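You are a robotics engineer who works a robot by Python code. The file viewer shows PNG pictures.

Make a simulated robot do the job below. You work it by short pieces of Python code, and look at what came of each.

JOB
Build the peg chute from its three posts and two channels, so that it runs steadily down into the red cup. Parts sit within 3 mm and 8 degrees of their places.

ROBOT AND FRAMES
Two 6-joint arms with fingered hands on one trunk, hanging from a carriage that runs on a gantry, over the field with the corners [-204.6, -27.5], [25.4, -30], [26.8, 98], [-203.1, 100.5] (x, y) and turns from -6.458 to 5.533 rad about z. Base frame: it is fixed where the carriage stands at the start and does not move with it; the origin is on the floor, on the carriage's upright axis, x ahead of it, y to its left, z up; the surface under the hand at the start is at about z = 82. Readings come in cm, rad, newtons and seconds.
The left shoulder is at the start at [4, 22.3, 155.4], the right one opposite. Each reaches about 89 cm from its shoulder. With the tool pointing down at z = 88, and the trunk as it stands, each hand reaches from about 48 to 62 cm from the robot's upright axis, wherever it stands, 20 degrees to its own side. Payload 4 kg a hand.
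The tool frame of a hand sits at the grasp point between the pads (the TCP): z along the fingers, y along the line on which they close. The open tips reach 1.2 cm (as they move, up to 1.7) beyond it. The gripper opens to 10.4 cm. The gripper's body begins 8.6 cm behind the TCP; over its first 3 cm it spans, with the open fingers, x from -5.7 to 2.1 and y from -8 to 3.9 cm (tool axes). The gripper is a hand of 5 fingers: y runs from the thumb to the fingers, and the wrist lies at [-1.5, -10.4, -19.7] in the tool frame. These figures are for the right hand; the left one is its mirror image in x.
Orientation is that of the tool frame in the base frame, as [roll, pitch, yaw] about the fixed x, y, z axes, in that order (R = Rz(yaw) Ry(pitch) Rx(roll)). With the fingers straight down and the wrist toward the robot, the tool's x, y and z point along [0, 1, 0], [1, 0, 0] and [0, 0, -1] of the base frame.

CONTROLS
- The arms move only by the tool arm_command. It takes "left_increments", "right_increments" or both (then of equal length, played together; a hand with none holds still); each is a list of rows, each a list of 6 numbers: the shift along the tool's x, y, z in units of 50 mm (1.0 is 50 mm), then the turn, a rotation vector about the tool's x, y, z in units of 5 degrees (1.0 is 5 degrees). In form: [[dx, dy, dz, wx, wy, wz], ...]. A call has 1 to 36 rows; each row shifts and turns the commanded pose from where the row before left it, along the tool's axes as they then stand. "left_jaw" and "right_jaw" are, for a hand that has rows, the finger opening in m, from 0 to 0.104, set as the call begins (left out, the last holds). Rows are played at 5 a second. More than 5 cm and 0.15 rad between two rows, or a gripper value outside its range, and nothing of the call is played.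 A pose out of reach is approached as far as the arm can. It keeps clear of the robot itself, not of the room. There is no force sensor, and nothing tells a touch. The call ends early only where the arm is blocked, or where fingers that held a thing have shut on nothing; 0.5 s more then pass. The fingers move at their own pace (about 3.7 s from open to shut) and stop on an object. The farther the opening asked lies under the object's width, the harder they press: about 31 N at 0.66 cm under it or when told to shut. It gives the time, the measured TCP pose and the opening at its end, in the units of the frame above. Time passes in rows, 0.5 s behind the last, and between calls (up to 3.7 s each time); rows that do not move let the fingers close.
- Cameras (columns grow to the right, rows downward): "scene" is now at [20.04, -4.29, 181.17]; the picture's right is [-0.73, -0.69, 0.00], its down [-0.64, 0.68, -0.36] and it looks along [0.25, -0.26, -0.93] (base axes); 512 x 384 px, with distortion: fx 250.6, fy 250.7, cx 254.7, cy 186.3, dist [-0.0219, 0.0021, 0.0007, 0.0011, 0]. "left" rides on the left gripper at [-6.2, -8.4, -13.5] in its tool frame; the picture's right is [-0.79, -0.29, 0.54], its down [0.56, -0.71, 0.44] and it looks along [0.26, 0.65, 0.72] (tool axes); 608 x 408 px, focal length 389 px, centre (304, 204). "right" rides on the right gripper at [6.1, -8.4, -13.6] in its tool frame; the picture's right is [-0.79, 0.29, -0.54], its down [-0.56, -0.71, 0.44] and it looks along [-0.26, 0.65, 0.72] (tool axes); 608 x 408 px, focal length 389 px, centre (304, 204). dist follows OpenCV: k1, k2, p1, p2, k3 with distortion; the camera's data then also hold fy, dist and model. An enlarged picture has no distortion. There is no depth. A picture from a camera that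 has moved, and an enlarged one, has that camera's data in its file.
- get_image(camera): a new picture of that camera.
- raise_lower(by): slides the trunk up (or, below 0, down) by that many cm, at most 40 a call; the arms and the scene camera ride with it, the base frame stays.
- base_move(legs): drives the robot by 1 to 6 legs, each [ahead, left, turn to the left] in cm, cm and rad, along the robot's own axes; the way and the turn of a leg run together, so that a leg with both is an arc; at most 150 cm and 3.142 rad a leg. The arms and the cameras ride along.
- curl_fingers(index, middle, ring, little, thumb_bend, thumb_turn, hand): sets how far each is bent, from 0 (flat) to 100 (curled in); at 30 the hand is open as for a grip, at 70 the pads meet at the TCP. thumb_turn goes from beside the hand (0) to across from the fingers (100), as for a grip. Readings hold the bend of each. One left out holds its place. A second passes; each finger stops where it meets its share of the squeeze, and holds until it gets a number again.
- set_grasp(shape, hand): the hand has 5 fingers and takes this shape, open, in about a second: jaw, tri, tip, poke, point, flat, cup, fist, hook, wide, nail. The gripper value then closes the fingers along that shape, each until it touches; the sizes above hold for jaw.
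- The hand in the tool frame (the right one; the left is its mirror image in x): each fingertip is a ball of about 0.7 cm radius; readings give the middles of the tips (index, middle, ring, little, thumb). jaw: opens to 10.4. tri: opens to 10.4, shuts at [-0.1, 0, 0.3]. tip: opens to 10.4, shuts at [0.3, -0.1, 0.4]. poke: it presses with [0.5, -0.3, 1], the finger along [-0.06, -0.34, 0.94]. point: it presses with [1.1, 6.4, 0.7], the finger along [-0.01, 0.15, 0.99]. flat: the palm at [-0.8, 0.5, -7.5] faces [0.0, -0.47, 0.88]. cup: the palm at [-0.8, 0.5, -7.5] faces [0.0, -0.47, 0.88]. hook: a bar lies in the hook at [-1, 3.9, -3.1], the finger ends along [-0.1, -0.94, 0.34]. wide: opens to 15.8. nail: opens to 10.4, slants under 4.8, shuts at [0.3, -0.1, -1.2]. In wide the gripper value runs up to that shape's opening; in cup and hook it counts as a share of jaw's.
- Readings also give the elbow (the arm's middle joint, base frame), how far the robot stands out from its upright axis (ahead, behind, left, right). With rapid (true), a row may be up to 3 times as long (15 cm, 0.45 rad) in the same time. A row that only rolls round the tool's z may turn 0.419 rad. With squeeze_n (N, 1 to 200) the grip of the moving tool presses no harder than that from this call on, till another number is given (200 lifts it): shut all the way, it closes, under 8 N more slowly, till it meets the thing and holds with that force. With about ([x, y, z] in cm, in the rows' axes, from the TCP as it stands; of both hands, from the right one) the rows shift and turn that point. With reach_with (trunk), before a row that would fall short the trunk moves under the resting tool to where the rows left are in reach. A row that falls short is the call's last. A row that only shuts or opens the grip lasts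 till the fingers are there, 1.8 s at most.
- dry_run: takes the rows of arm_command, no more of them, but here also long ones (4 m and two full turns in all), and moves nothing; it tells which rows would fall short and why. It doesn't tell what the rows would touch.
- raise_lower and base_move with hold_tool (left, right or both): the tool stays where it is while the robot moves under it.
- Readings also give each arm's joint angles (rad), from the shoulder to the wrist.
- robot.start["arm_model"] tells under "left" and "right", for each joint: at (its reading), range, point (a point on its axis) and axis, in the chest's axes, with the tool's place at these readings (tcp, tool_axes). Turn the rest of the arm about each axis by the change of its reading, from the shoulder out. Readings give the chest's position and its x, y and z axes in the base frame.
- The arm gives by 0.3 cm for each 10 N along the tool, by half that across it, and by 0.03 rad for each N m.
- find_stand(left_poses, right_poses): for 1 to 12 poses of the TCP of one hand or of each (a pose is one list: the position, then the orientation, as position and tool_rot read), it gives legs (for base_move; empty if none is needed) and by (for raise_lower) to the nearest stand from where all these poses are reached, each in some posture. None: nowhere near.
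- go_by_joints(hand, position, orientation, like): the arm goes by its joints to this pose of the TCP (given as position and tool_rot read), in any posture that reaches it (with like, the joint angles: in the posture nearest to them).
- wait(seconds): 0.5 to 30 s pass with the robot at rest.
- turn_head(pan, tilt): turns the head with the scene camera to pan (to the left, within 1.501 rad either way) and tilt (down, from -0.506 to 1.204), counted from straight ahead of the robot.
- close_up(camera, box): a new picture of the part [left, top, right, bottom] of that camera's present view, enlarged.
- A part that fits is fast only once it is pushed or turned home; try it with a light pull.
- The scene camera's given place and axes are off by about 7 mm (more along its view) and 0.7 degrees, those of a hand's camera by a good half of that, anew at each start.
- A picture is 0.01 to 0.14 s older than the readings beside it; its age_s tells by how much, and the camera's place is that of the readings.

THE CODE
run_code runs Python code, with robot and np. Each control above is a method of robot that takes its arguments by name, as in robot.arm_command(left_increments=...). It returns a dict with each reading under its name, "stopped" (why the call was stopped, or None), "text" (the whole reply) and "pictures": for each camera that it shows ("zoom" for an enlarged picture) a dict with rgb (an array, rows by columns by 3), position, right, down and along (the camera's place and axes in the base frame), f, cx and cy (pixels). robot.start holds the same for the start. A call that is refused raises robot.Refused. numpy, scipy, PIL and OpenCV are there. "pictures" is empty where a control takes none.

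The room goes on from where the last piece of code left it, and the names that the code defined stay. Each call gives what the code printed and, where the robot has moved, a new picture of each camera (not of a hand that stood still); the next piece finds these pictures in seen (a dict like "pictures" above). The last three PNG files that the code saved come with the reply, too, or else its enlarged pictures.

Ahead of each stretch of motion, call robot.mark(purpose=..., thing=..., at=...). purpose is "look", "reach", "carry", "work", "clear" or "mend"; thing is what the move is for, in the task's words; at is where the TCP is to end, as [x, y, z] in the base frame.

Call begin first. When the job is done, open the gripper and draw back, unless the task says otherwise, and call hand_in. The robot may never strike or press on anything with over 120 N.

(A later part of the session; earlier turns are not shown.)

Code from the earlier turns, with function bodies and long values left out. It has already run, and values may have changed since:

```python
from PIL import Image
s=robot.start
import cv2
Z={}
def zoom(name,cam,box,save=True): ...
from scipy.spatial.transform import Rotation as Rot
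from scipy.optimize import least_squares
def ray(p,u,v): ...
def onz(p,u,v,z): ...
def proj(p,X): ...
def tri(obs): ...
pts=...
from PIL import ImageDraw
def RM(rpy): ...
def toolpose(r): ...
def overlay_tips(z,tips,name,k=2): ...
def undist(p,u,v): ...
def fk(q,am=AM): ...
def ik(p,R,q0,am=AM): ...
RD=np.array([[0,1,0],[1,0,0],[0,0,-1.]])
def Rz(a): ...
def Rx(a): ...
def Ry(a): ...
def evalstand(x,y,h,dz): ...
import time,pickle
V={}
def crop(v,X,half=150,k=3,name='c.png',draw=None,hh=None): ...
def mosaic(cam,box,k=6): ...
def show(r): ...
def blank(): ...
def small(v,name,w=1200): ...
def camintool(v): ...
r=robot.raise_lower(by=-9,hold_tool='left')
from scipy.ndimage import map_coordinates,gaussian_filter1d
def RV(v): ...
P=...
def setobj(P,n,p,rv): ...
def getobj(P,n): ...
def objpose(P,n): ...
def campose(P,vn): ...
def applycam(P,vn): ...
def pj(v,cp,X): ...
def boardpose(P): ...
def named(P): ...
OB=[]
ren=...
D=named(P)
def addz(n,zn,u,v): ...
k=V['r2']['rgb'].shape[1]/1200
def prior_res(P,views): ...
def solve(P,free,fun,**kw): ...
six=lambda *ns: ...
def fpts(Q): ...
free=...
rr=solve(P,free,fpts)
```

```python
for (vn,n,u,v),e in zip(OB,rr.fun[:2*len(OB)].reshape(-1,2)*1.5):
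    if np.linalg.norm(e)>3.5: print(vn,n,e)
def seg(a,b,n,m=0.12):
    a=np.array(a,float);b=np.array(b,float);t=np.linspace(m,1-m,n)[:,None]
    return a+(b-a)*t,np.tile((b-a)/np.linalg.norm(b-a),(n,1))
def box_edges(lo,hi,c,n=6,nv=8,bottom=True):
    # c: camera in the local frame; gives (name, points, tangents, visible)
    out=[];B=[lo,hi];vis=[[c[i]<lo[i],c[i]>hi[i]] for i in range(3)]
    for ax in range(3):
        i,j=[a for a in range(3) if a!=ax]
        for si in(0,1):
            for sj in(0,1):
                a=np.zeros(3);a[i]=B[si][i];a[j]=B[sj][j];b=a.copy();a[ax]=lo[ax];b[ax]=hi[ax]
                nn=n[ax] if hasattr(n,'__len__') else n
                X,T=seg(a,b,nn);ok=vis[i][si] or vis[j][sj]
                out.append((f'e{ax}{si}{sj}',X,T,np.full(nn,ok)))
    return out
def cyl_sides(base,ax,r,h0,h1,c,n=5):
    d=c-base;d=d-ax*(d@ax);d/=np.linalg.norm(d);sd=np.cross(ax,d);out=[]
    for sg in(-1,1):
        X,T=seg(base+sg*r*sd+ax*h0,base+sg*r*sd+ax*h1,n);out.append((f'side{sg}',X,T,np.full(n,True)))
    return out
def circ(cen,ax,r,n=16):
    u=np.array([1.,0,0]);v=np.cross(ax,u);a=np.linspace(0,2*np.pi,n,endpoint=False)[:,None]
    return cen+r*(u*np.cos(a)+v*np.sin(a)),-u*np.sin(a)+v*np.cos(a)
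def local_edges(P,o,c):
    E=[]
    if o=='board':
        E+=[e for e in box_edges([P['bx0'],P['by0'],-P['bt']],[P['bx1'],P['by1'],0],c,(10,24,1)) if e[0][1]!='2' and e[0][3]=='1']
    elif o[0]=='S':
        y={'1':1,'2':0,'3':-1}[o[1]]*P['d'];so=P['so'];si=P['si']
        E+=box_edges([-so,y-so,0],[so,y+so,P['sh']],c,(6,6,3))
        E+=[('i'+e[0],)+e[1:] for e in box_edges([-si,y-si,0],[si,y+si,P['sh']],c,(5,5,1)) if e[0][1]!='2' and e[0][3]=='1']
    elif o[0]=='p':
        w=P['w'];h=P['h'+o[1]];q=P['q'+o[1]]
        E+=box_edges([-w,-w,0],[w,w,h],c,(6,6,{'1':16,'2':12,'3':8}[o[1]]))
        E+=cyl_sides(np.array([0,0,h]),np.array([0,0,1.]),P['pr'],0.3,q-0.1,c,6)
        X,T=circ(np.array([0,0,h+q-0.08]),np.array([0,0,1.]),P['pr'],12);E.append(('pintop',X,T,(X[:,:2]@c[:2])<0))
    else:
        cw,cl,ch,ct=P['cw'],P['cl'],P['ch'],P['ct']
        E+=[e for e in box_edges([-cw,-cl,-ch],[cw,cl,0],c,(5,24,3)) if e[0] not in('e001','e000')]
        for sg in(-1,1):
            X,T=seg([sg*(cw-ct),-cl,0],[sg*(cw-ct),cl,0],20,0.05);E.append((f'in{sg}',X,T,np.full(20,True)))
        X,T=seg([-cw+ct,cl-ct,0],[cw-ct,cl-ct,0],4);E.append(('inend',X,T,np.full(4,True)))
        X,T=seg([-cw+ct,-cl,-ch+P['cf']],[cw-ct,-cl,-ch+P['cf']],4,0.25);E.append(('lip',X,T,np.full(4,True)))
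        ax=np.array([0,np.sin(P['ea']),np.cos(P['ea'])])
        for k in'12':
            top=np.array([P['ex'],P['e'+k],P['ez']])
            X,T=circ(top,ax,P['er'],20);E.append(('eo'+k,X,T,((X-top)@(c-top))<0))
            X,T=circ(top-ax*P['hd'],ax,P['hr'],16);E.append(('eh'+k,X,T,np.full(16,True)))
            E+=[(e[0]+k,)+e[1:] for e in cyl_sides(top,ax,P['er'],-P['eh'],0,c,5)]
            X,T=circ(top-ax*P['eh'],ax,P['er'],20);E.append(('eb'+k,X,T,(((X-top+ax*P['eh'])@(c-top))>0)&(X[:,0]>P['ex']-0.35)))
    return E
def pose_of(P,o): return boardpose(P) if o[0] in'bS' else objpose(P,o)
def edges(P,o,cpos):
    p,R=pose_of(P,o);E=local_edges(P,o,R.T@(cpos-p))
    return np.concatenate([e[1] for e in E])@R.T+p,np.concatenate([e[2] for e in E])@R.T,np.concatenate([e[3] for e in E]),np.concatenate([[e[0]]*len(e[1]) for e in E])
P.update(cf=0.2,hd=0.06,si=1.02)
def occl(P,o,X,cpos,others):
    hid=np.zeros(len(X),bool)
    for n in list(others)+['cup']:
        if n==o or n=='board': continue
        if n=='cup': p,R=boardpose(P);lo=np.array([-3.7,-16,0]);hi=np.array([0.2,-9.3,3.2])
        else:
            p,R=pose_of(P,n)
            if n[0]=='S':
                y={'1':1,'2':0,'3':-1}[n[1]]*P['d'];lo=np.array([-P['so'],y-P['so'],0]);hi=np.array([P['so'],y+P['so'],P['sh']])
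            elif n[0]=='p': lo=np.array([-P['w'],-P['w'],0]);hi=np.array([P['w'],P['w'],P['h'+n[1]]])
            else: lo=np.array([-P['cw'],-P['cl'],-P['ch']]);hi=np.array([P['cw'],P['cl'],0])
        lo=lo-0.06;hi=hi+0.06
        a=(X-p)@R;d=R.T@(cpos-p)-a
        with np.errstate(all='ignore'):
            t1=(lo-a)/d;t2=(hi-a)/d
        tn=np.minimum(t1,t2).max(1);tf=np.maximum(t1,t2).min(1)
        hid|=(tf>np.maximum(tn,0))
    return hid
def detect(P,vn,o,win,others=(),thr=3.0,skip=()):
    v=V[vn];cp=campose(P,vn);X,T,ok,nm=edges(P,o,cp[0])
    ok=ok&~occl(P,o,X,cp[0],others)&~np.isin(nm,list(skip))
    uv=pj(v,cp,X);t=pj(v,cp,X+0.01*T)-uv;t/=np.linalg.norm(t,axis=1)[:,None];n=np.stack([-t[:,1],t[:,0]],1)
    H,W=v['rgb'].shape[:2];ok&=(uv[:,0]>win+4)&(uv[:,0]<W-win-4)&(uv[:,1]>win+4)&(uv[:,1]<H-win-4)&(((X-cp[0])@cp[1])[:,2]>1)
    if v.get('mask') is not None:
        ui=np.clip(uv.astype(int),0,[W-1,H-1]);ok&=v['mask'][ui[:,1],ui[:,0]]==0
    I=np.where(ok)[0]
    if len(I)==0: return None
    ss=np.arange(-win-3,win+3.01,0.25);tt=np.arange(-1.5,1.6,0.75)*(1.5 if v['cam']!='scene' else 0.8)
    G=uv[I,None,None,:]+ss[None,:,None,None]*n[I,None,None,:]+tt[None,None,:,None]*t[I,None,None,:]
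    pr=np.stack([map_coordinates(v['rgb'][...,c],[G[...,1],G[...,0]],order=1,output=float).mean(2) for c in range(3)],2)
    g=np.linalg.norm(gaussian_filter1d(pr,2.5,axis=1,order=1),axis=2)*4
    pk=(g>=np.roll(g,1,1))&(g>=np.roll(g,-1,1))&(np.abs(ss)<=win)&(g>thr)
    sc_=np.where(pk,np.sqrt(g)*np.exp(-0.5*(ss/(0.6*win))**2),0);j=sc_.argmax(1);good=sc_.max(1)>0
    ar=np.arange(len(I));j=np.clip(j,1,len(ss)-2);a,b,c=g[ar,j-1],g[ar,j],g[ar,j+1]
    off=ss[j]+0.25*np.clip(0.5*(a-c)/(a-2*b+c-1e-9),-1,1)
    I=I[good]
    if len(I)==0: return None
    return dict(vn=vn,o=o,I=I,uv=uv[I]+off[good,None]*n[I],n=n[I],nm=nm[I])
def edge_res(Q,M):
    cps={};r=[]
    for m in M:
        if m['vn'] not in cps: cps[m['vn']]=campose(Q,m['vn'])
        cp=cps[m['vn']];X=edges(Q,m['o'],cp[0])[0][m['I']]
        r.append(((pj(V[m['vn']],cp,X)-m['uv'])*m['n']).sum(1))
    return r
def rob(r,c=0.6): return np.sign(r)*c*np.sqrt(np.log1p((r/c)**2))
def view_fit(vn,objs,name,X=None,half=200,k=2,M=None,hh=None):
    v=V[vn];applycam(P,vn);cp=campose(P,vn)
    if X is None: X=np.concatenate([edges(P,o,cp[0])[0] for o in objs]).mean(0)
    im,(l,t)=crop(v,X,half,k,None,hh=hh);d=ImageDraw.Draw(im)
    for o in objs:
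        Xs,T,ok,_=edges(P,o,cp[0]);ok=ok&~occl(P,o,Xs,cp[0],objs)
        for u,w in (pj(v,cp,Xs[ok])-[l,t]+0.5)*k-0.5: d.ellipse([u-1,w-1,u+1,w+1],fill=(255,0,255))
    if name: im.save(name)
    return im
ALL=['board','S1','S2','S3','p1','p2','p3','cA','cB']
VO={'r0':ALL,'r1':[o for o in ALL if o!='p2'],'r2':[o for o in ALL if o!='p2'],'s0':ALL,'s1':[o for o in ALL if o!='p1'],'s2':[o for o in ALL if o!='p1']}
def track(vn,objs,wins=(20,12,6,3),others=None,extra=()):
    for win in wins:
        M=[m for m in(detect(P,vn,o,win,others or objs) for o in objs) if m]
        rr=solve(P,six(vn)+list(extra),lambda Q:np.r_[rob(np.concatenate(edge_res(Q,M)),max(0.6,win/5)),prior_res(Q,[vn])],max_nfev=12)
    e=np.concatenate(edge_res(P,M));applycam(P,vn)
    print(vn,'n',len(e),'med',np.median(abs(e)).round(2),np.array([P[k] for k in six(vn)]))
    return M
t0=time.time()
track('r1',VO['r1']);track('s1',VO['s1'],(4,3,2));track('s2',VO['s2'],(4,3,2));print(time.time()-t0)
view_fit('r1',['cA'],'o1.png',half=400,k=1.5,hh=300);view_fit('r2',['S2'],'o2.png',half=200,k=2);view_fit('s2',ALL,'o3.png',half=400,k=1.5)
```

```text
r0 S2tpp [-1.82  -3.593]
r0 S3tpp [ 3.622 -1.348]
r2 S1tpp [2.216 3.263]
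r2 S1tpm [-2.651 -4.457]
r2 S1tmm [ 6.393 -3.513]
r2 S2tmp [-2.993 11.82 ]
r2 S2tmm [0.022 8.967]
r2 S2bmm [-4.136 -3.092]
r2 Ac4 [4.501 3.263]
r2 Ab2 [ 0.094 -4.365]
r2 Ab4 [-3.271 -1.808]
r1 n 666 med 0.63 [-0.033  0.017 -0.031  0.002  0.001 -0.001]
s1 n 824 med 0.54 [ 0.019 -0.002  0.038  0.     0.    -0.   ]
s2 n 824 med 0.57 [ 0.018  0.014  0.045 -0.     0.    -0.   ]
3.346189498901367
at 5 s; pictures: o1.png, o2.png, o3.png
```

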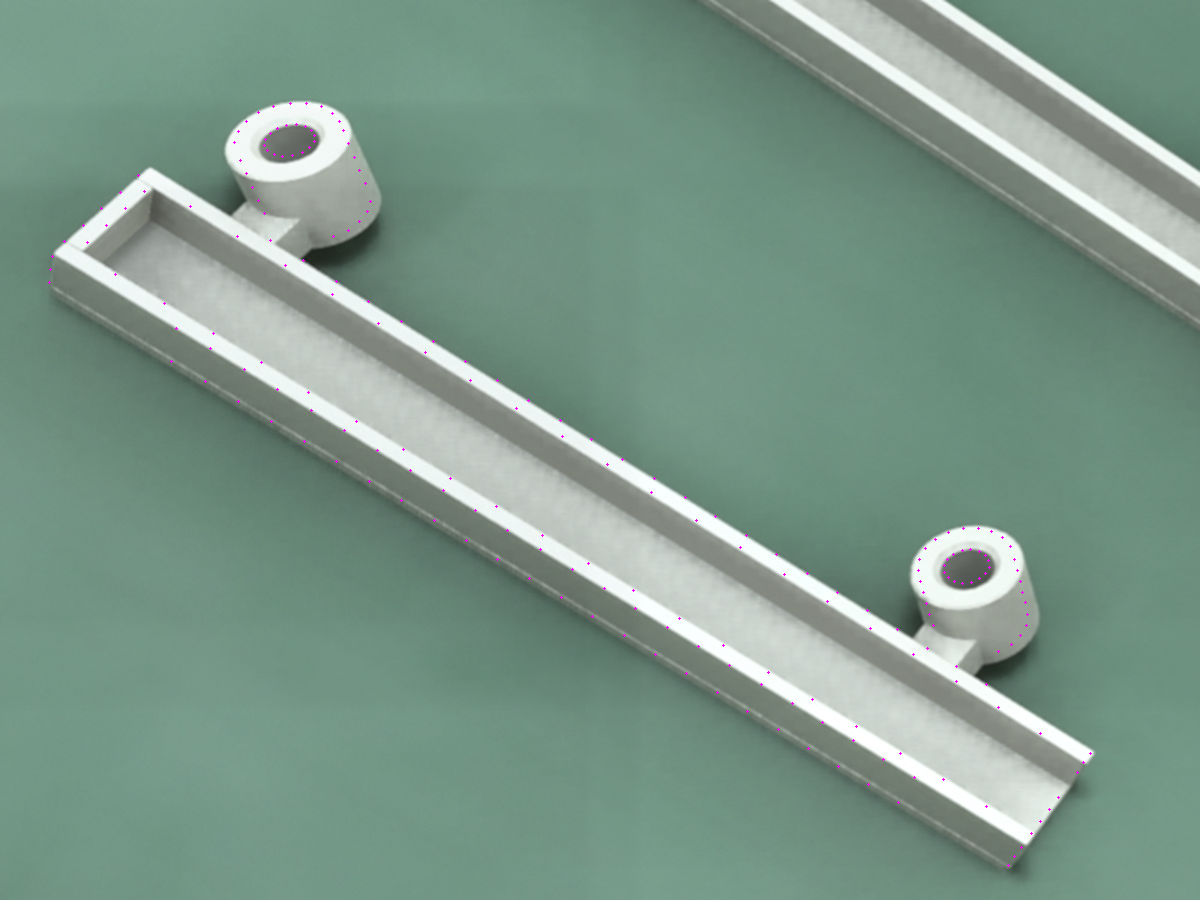

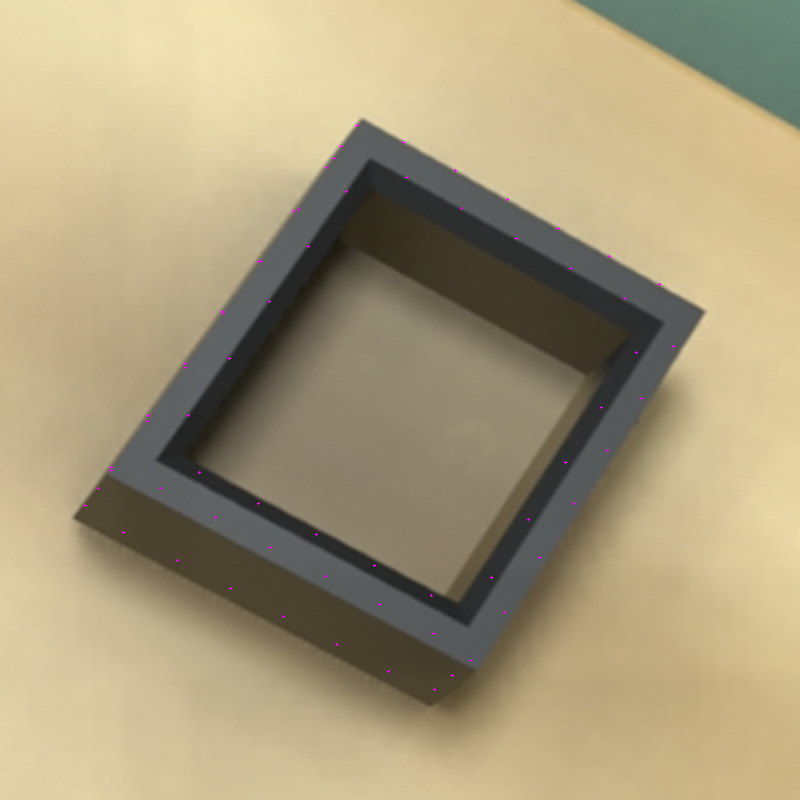

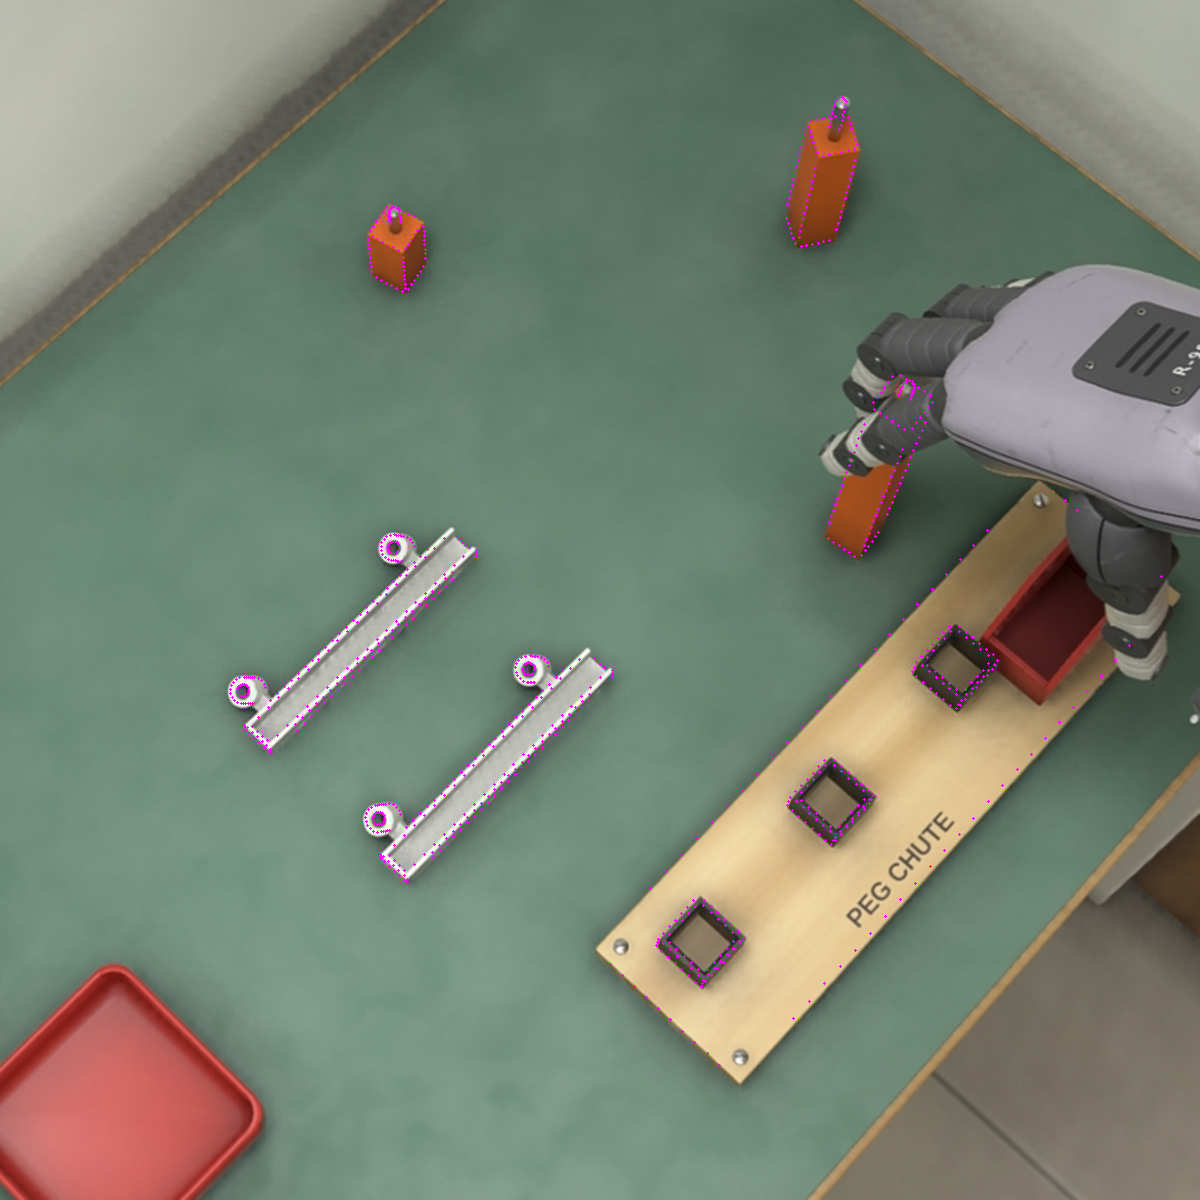

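```python
shapeP={'b':['zt','bx','by','byaw','bt','bx0','bx1','by0','by1'],'S':['zt','bx','by','byaw','bt','d','so','si','sh'],'p':['zt','w','pr'],'c':['zt','cl','cw','ch','ct','cf','ex','e1','e2','ez','ea','er','eh','hr','hd']}
def deps(m):
    o=m['o'];d=list(shapeP[o[0]])+six(m['vn'],'m'+V[m['vn']]['cam'][0])
    if o[0] in'pc': d+=six(o)
    if o[0]=='p': d+=['h'+o[1],'q'+o[1]]
    return d
def gn(P,free,M,prior,c=0.6,sig=1.0,it=4):
    ix={k:i for i,k in enumerate(free)};n=len(free)
    for _ in range(it):
        H=np.zeros((n,n));g=np.zeros(n)
        for m in M:
            d=[k for k in deps(m) if k in ix]
            if not d: continue
            r0=edge_res(P,[m])[0];J=np.zeros((len(r0),len(d)))
            for j,k in enumerate(d):
                old=P[k];P[k]=old+1e-5;J[:,j]=(edge_res(P,[m])[0]-r0)/1e-5;P[k]=old
            w=1/(1+(r0/c)**2)/sig**2;ii=[ix[k] for k in d]
            H[np.ix_(ii,ii)]+=J.T@(J*w[:,None]);g[ii]+=J.T@(w*r0)
        r0=prior(P);J=np.zeros((len(r0),n))
        for j,k in enumerate(free):
            old=P[k];P[k]=old+1e-5;J[:,j]=(prior(P)-r0)/1e-5;P[k]=old
        H+=J.T@J+1e-3*np.eye(n);g+=J.T@r0
        dx=-np.linalg.solve(H,g)
        for k,a in zip(free,dx): P[k]+=float(a)
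    return dict(zip(free,np.sqrt(np.diag(np.linalg.inv(H)))))
P.update(er=0.62,sh=1.25,bt=0.6,hr=0.28)
free=sorted(set(sum(shapeP.values(),[])))+['h1','h2','h3','q1','q2','q3']+[f'p{i}.{a}' for i in(1,2,3) for a in'xyc']+six('cA','cB','mr','ms',*VO)
t0=time.time()
for win in(10,8,5,4,3,3):
    M=[m for m in(detect(P,vn,o,win if vn[0]=='r' else max(1.5,win/3),ALL) for vn in VO for o in VO[vn]) if m]
    sd=gn(P,free,M,lambda Q:prior_res(Q,VO),c=max(0.4,win/6),it=3)
    print(win,np.median(abs(np.concatenate(edge_res(P,M)))),time.time()-t0)
print(', '.join(f'{k} {P[k]:.3f}({sd[k]:.3f})' for k in free))
view_fit('r1',['cA'],'o1.png',half=400,k=1.5,hh=300);view_fit('r2',['S2'],'o2.png',half=200,k=2);view_fit('r2',['p1'],'o3.png',half=400,k=1.5,hh=300)
```

```text
10 0.19701118818177116 2.260568857192993
8 0.14093246461852296 4.443181991577148
5 0.13162653940736 6.53268575668335
4 0.1278783333359081 8.645972967147827
3 0.12423040175402164 10.690207242965698
3 0.12438584565355754 12.714755773544312
bt 0.821(0.031), bx 36.903(0.240), bx0 -4.789(0.014), bx1 2.968(0.009), by -31.389(0.239), by0 -17.438(0.053), by1 10.973(0.033), byaw -0.014(0.003), cf 0.032(0.058), ch 0.819(0.006), cl 6.191(0.019), ct 0.199(0.002), cw 0.752(0.003), d 7.991(0.024), e1 5.279(0.016), e2 -3.653(0.012), ea 0.464(0.005), eh 1.152(0.008), er 0.651(0.003), ex 1.745(0.008), ez 0.397(0.014), hd 0.045(0.005), hr 0.311(0.002), pr 0.296(0.002), sh 1.411(0.010), si 1.040(0.003), so 1.224(0.004), w 0.901(0.003), zt 82.420(0.278), h1 12.933(0.045), h2 7.704(0.028), h3 3.710(0.014), q1 1.559(0.010), q2 2.668(0.023), q3 1.372(0.021), p1.x 44.102(0.248), p1.y -41.757(0.246), p1.c 0.110(0.004), p2.x 55.194(0.266), p2.y -52.168(0.264), p2.c -0.622(0.005), p3.x 67.545(0.271), p3.y -37.730(0.271), p3.c 0.210(0.004), cA.x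 48.169(0.246), cA.y -23.548(0.246), cA.z 0.920(0.027), cA.a 0.001(0.002), cA.b 0.005(0.004), cA.c -0.014(0.003), cB.x 56.154(0.254), cB.y -23.655(0.254), cB.z 0.914(0.022), cB.a 0.001(0.002), cB.b 0.005(0.004), cB.c -0.014(0.003), mr.x -0.006(0.231), mr.y 0.065(0.232), mr.z 0.081(0.232), mr.a -0.004(0.002), mr.b 0.000(0.002), mr.c -0.002(0.002), ms.x -0.177(0.250), ms.y 0.043(0.254), ms.z -0.569(0.278), ms.a 0.002(0.001), ms.b 0.001(0.001), ms.c 0.008(0.003), r0.x 0.107(0.050), r0.y 0.034(0.049), r0.z 0.123(0.050), r0.a -0.002(0.001), r0.b -0.000(0.001), r0.c -0.001(0.001), r1.x -0.018(0.048), r1.y -0.019(0.048), r1.z -0.067(0.047), r1.a 0.001(0.001), r1.b 0.001(0.001), r1.c -0.000(0.001), r2.x -0.089(0.048), r2.y -0.008(0.047), r2.z -0.047(0.050), r2.a 0.000(0.001), r2.b -0.000(0.001), r2.c 0.001(0.001), s0.x -0.008(0.023), s0.y -0.001(0.023), s0.z -0.002(0.022), s0.a 0.000(0.000), s0.b -0.000(0.000), s0.c 0.000(0.000), s1.x 0.002(0.022), s1.y -0.009(0.022), s1.z -0.003(0.021), s1.a 0.000(0.000), s1.b 0.000(0.000), s1.c 0.000(0.000), s2.x 0.006(0.022), s2.y 0.010(0.022), s2.z 0.004(0.023), s2.a -0.000(0.000), s2.b 0.000(0.000), s2.c -0.000(0.000)
at 5 s; pictures: o1.png, o2.png, o3.png
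```

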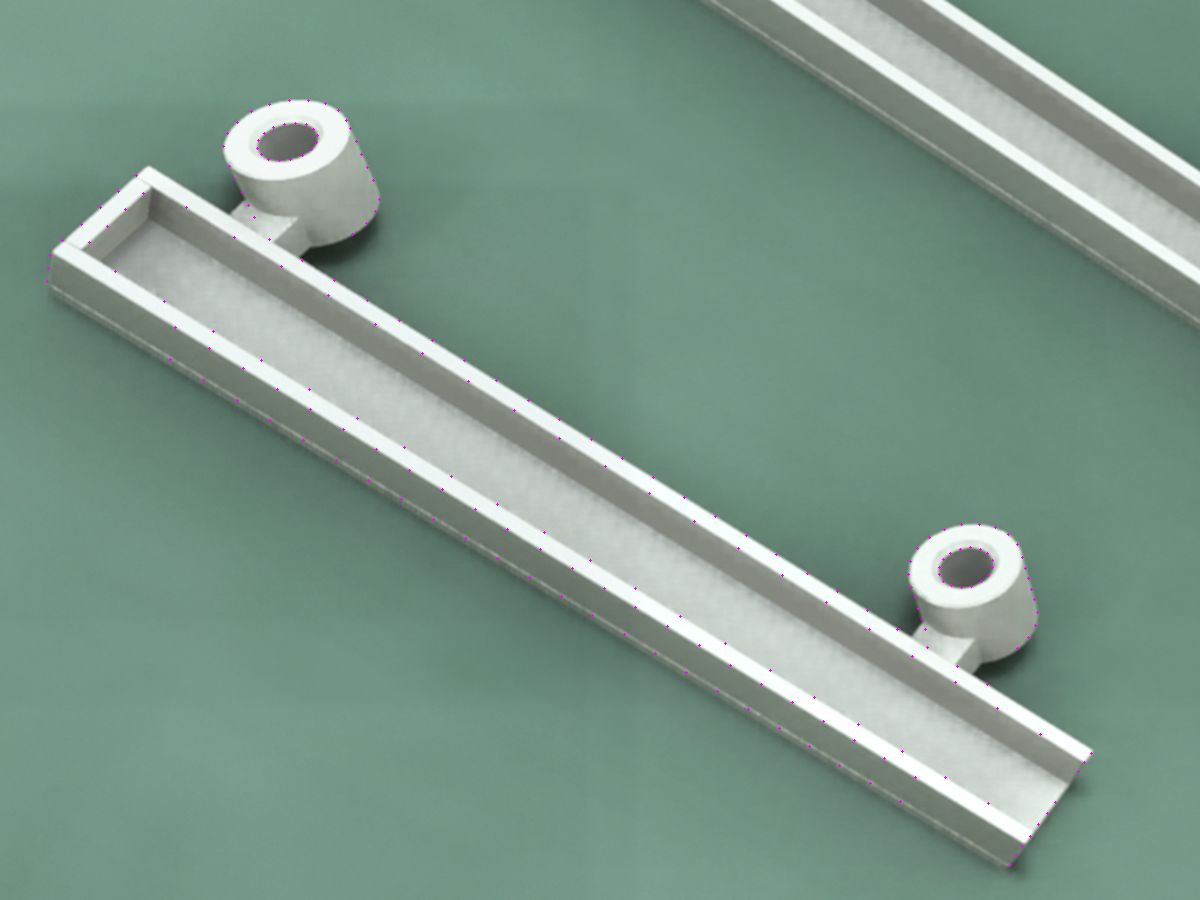

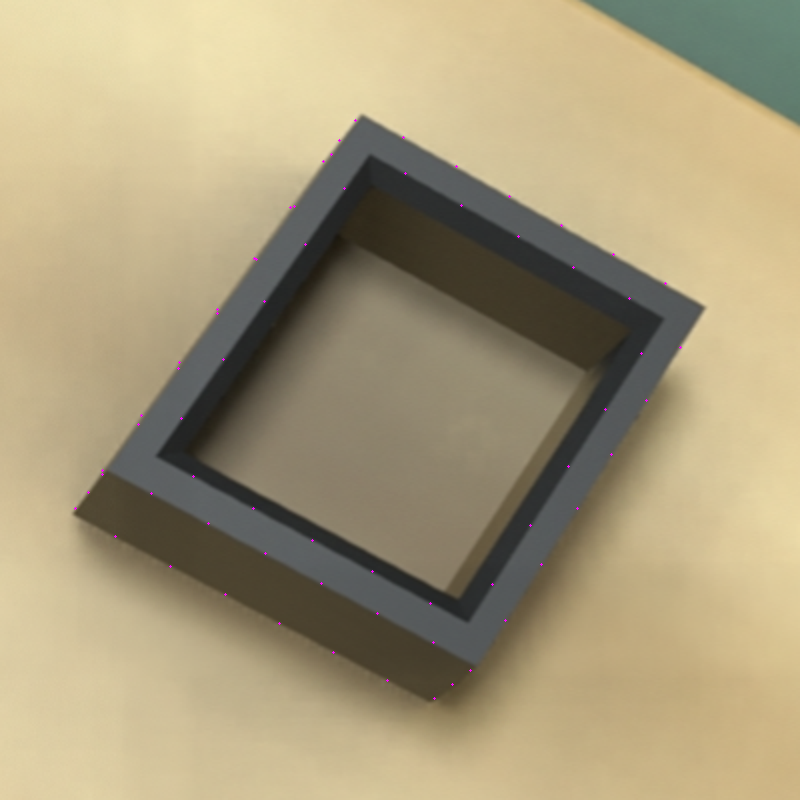

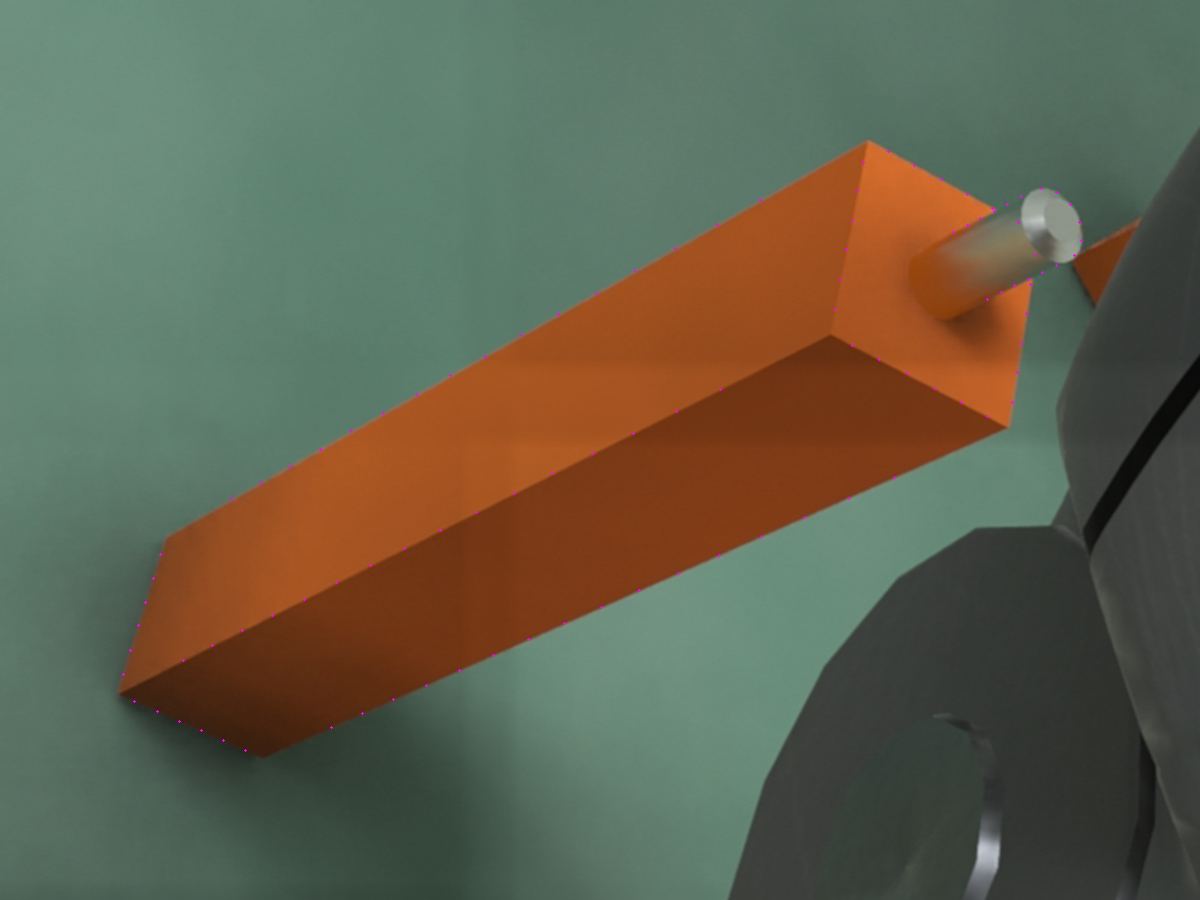

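```python
for vn in V: applycam(P,vn)
pT=np.array([27.09,-35.87,112.08])
tips=np.array(s['right_fingertips'])@RD.T+pT
def ring(v,c,r):
    d=c-v['position'];d/=np.linalg.norm(d);a=np.cross(d,[0,0,1.]);a/=np.linalg.norm(a);b=np.cross(d,a);t=np.linspace(0,2*np.pi,40)[:,None]
    return c+r*(a*np.cos(t)+b*np.sin(t))
def tipdraw(v,tips,R=RD): return [ring(v,t,0.7) for t in tips]+[np.array([t,t-1.0*R[:,2]]) for t in tips]
a,o1=crop(V['s0'],tips[0],50,6,None,tipdraw(V['s0'],tips));b,o2=crop(V['s0'],tips[4],50,6,None,tipdraw(V['s0'],tips))
def hcat(ims,name):
    im=Image.new('RGB',(sum(i.size[0] for i in ims),max(i.size[1] for i in ims)));x=0
    for i in ims: im.paste(i,(x,0));x+=i.size[0]
    im.save(name)
hcat([a,b],'o1.png')
tips2=tips+[9.96,0,-9]
a,o1=crop(V['s2'],tips2[0],50,6,None,tipdraw(V['s2'],tips2));b,o2=crop(V['s2'],tips2[4],50,6,None,tipdraw(V['s2'],tips2));hcat([a,b],'o2.png')
print(crop(V['r0'],tips[1],300,2,'o3.png',tipdraw(V['r0'],tips),hh=240)[1],o1,o2)
```

```text
(1678, 566) (627, 273) (825, 403)
at 5 s; pictures: o1.png, o2.png, o3.png
```

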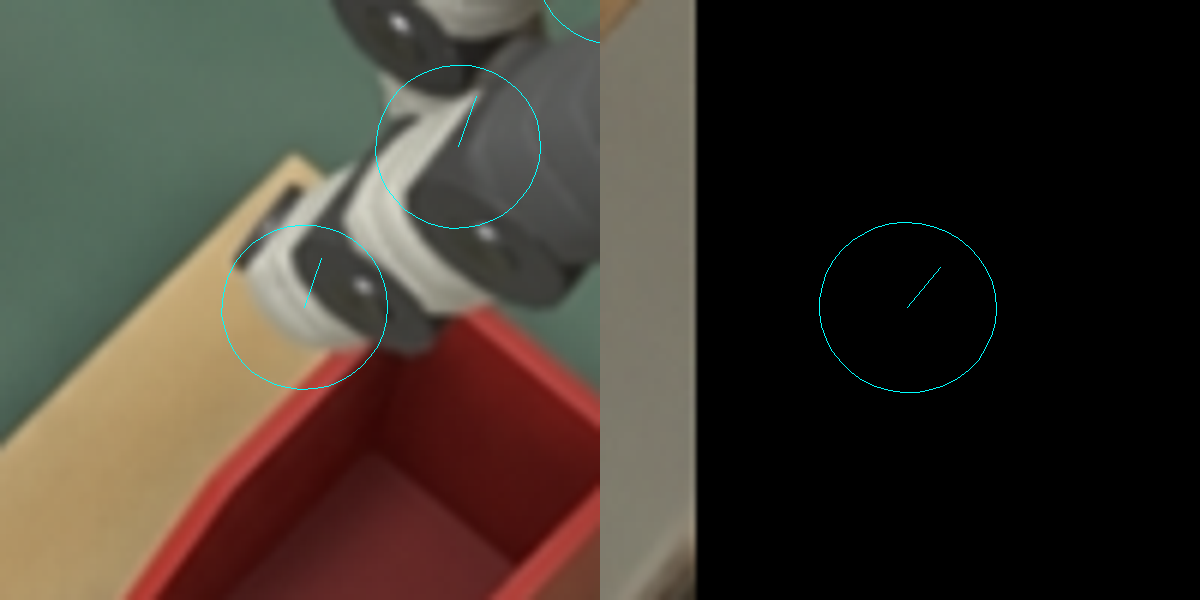

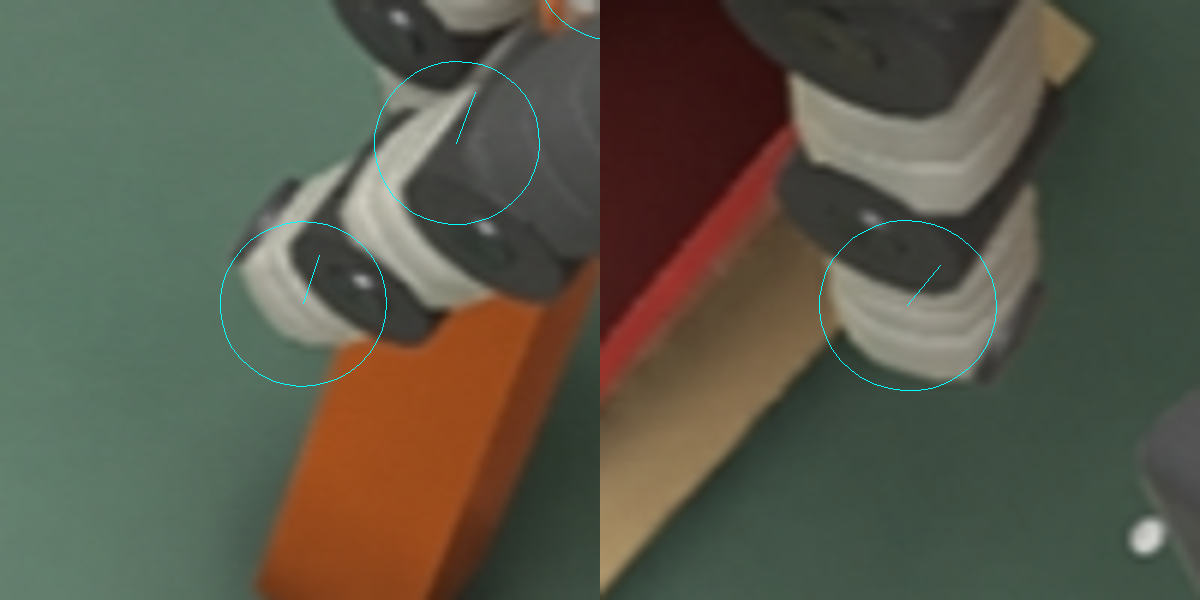

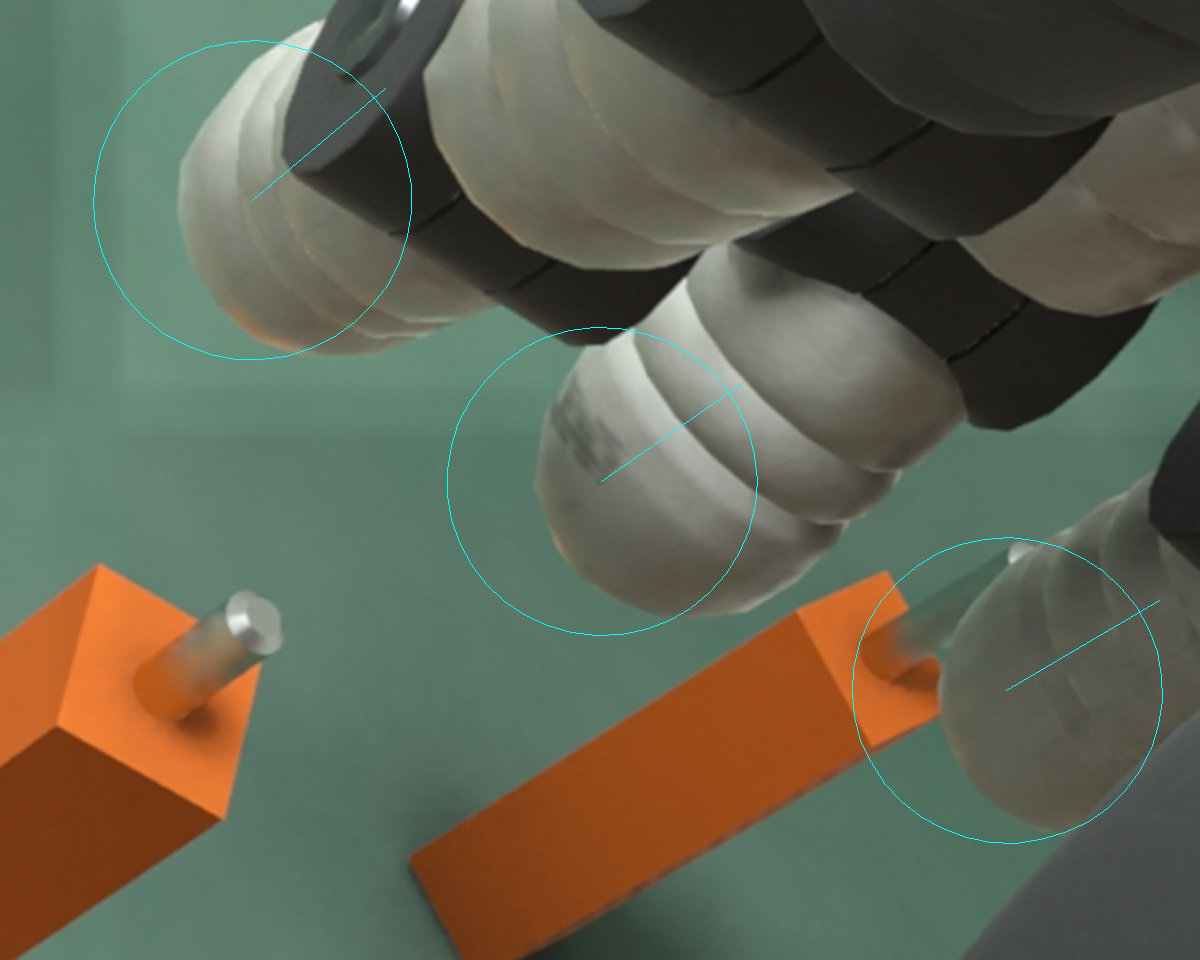

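```python
from scipy.spatial.transform import Slerp
C=dict(p=np.array([37.05,-35.87,103.08]),R=RD.copy())
LOG=[]
def rows_from(poses,p=None,R=None):
    p=C['p'] if p is None else p;R=C['R'] if R is None else R;rows=[]
    for pp,RR in poses:
        rows.append([float(a) for a in np.r_[R.T@(pp-p)/5,np.degrees(Rot.from_matrix(R.T@RR).as_rotvec())/5]]);p,R=pp,RR
    return rows
def path(wps,R1=None,n=None,speed=12.,rad=2.0,rspan=(0,1)):
    pts=[C['p']]+[np.array(w,float) for w in wps];dense=[pts[0]]
    for i in range(1,len(pts)-1):
        a,b,c=pts[i-1:i+2];la,lc_=np.linalg.norm(a-b),np.linalg.norm(c-b)
        rd=rad[i-1] if hasattr(rad,'__len__') else rad
        A=b+(a-b)*min(rd/la,0.5 if i>1 else 1);B=b+(c-b)*min(rd/lc_,0.5 if i<len(pts)-2 else 1)
        dense+=[(1-t)**2*A+2*t*(1-t)*b+t*t*B for t in np.linspace(0,1,20)]
    dense=np.array(dense+[pts[-1]]);L=np.r_[0,np.cumsum(np.linalg.norm(np.diff(dense,axis=0),axis=1)+1e-9)]
    R1=C['R'] if R1 is None else R1
    rv=Rot.from_matrix(R1@C['R'].T).as_rotvec()
    if n is None: n=int(max(2,np.ceil(L[-1]/speed*5)+1,np.linalg.norm(rv)/0.07/(rspan[1]-rspan[0])))
    t=np.arange(1,n+1)/n;e=0.5-0.5*np.cos(np.pi*t)
    out=[]
    for ti,ei in zip(t,e):
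        k=np.clip((ti-rspan[0])/(rspan[1]-rspan[0]),0,1);k=0.5-0.5*np.cos(np.pi*k)
        out.append((np.array([np.interp(ei*L[-1],L,dense[:,j]) for j in range(3)]),RV(rv*k)@C['R']))
    return out
def play(poses,jaw=None,**kw):
    global r
    a=dict(right_increments=rows_from(poses),**kw)
    if jaw is not None: a['right_jaw']=jaw
    r=robot.arm_command(**a);C['p'],C['R']=poses[-1][0].copy(),poses[-1][1].copy()
    p,R=toolpose(r);LOG.append((dict(C),r))
    print('t',r['clock'],'stopped',r['stopped'],'cmd',C['p'],'read-cmd',p-C['p'],'rot',Rot.from_matrix(R@C['R'].T).as_rotvec(),'w',r['right_gripper_width'],'chest',r['chest position'])
    return r
def still(n): return [(C['p'].copy(),C['R'].copy())]*n
robot.mark(purpose='reach',thing='tall post',at=[44.1,-41.55,94.35])
r=robot.set_grasp(shape='tri',hand='right');show(r)
Rg=Rz(np.degrees(P['p1.c']))@RD
g=np.array([P['p1.x'],P['p1.y'],P['zt']+P['h1']-1.0])-Rg@[-0.2,-0.04,0]
ps=path([g+[0,0,6.5],g],Rg,n=11,rad=2.5,rspan=(0,0.6))
print(robot.dry_run(right_increments=rows_from(ps))['text'])
play(ps,jaw=0.04);show(r)
```

```text
stopped None
clock 5.5
right_position [37.07, -35.83, 103.17]
right_tool_rot [-3.141, 0.0, 1.57]
right_gripper_width 10.36
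right_bend [30.0, 30.0, 92.0, 93.0, 30.0, 98.0]
right_fingertips [[1.09, 5.85, 0.29], [-1.04, 5.88, 0.44], [-2.61, -0.87, -4.95], [-4.2, -0.97, -5.74], [-0.09, -5.85, 0.13]]
right_joint angles [-0.948, 0.929, 0.0, 2.375, -0.024, -0.791, 0.946]
right_elbow [-0.9, -49.88, 132.15]
left_position [59.21, 42.45, 107.32]
chest position [10.03, 0.14, 146.36]
every row is in reach
right fingertips at the last pose, as now bent (base frame): [[49.8, -39.8, 94.1], [50.1, -41.9, 94.0], [43.6, -44.2, 99.4], [43.6, -45.8, 100.1], [38.3, -42.2, 94.2]]
t 8.2 stopped None cmd [ 44.12  -41.553  94.352] read-cmd [ 0.12  -0.097  0.008] rot [ 0.002 -0.    -0.002] w 4.03 chest [10.03, 0.13, 146.36]
stopped None
clock 8.2
right_position [44.24, -41.65, 94.36]
right_tool_rot [3.141, -0.002, 1.679]
right_gripper_width 4.03
right_bend [54.0, 55.0, 95.0, 96.0, 53.0, 100.0]
right_fingertips [[0.78, 2.76, 0.38], [-0.95, 2.67, 0.38], [-2.63, -0.73, -5.48], [-4.19, -0.98, -6.14], [0.06, -2.86, 0.29]]
right_joint angles [-0.536, 0.693, 0.0, 1.976, 0.457, -0.726, 0.227]
right_elbow [3.07, -44.35, 122.18]
left_position [59.22, 42.44, 107.31]
chest position [10.03, 0.13, 146.36]
at 8 s; pictures: scene, right
```

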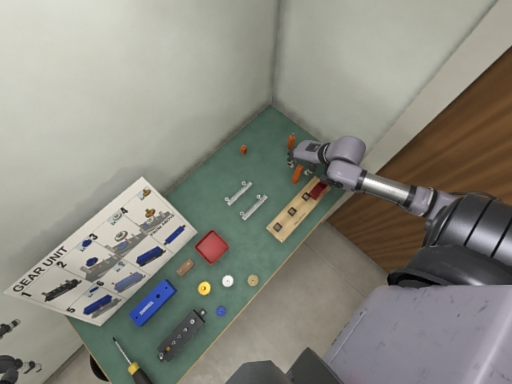

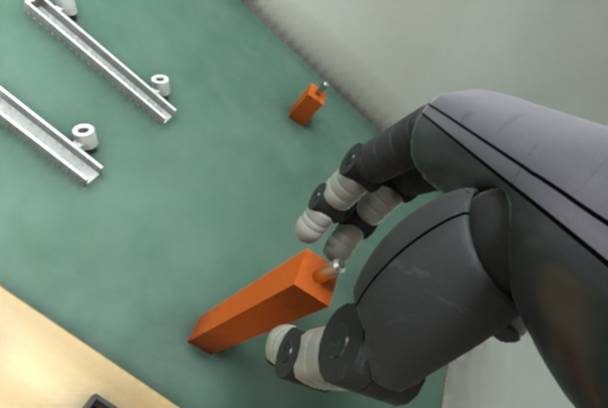

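```python
def snap(n,rbox=(0,0,400,408),sbox=None):
    V['r'+n]=mosaic('right',list(rbox));V['r'+n].update(read=r,cmd=dict(C));setobj(P,'r'+n,[0,0,0],[0,0,0]);applycam(P,'r'+n)
    if sbox is not None:
        V['s'+n]=mosaic('scene',list(sbox));V['s'+n].update(read=r,cmd=dict(C));setobj(P,'s'+n,[0,0,0],[0,0,0]);applycam(P,'s'+n)
SB=(205,125,345,255)
for vn,dp in(('r0',[0,0,0]),('r1',[9.96,0,0]),('r2',[9.96,0,-9])): V[vn]['cmd']=dict(p=pT+dp,R=RD)
def handeye(views):
    ts=[];Rs=[]
    for vn in views:
        cp,cR=campose(P,vn);c=V[vn]['cmd'];ts.append(c['R'].T@(cp-c['p']));Rs.append(c['R'].T@cR)
    return np.mean(ts,0),Rot.from_matrix(Rs).mean().as_matrix(),np.array(ts)
HE=handeye(['r0','r1','r2']);print(HE)
def tool_from_cam(vn):
    cp,cR=campose(P,vn);R=cR@HE[1].T;return cp-R@HE[0],R
def report(vn):
    p,R=tool_from_cam(vn);c=V[vn]['cmd'];print(vn,'tool by camera',p,'- cmd',p-c['p'],Rot.from_matrix(R@c['R'].T).as_rotvec())
snap('3',sbox=SB)
track('r3',['board','p1','p3','cA','cB']);track('s3',['board','S1','S2','S3','p3','cA','cB'],(3,2));report('r3')
p,R=tool_from_cam('r3');tips=np.array(r['right_fingertips'])[[0,1,4]]@R.T+p
print('post top in tool',R.T@(objpose(P,'p1')[0]+[0,0,P['h1']]-p))
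crop(V['r3'],p,500,1,'o1.png',tipdraw(V['r3'],tips));crop(V['s3'],p,120,4,'o2.png',tipdraw(V['s3'],tips))
```

```text
(array([  6.186,  -8.398, -13.63 ]), array([[-0.788, -0.559, -0.258],
       [ 0.291, -0.707,  0.644],
       [-0.543,  0.432,  0.72 ]]), array([[  6.203,  -8.398, -13.625],
       [  6.17 ,  -8.41 , -13.617],
       [  6.184,  -8.386, -13.649]]))
r3 n 471 med 0.22 [ 0.095 -0.015 -0.07   0.001 -0.    -0.001]
s3 n 753 med 0.1 [ 0.001  0.007 -0.008 -0.     0.     0.   ]
r3 tool by camera [ 44.083 -41.651  94.301] - cmd [-0.036 -0.098 -0.051] [-0.001  0.    -0.004]
post top in tool [-0.108  0.007 -1.051]
at 8 s; pictures: o1.png, o2.png
```

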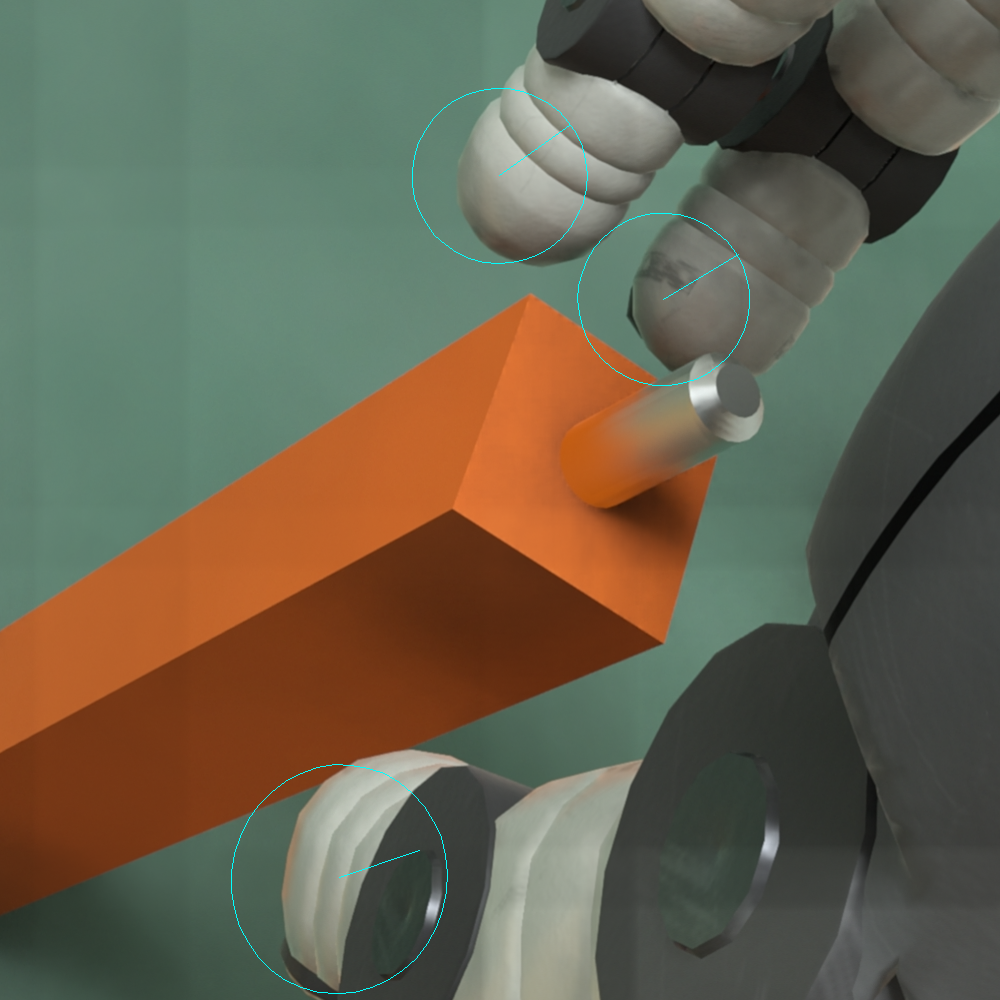

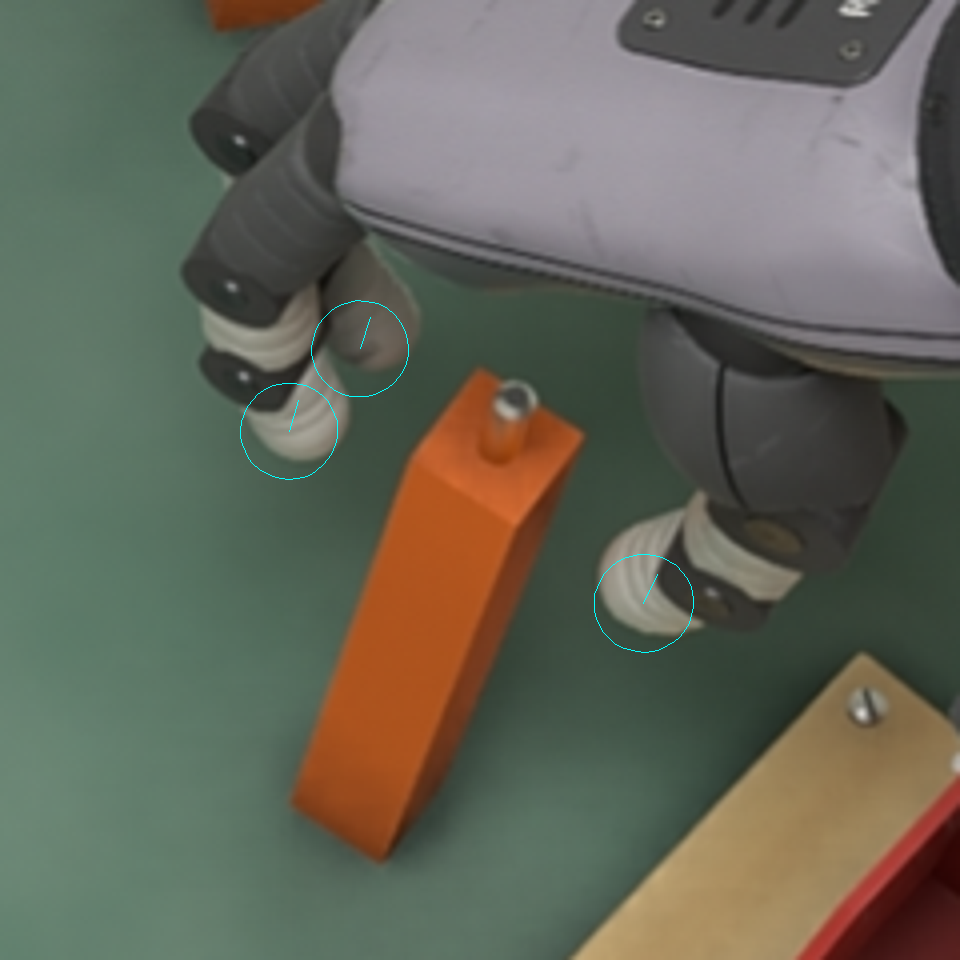

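```python
_,oa=crop(V['r3'],p,500,1,None);_,ob=crop(V['s3'],p,120,4,None)
for n,a,b,t in(('index',(540,181),(301,412),0),('middle',(716,298),(374,322),1),('thumb',(393,865),(650,583),2)):
    X,e=tri([(V['r3'],oa[0]+a[0],oa[1]+a[1]),(V['s3'],ob[0]+(b[0]+.5)/4-.5,ob[1]+(b[1]+.5)/4-.5)])
    print(n,R.T@(X-p),R.T@(X-tips[t]),e)
```

```text
index [0.538 2.755 0.137] [-0.242 -0.005 -0.243] [0.0, 0.0]
middle [-1.223  2.687 -0.003] [-0.273  0.017 -0.383] [0.02, 0.02]
thumb [-0.05  -2.8   -0.162] [-0.11   0.06  -0.452] [0.01, 0.01]
at 8 s; pictures: none, as the robot has not moved
```

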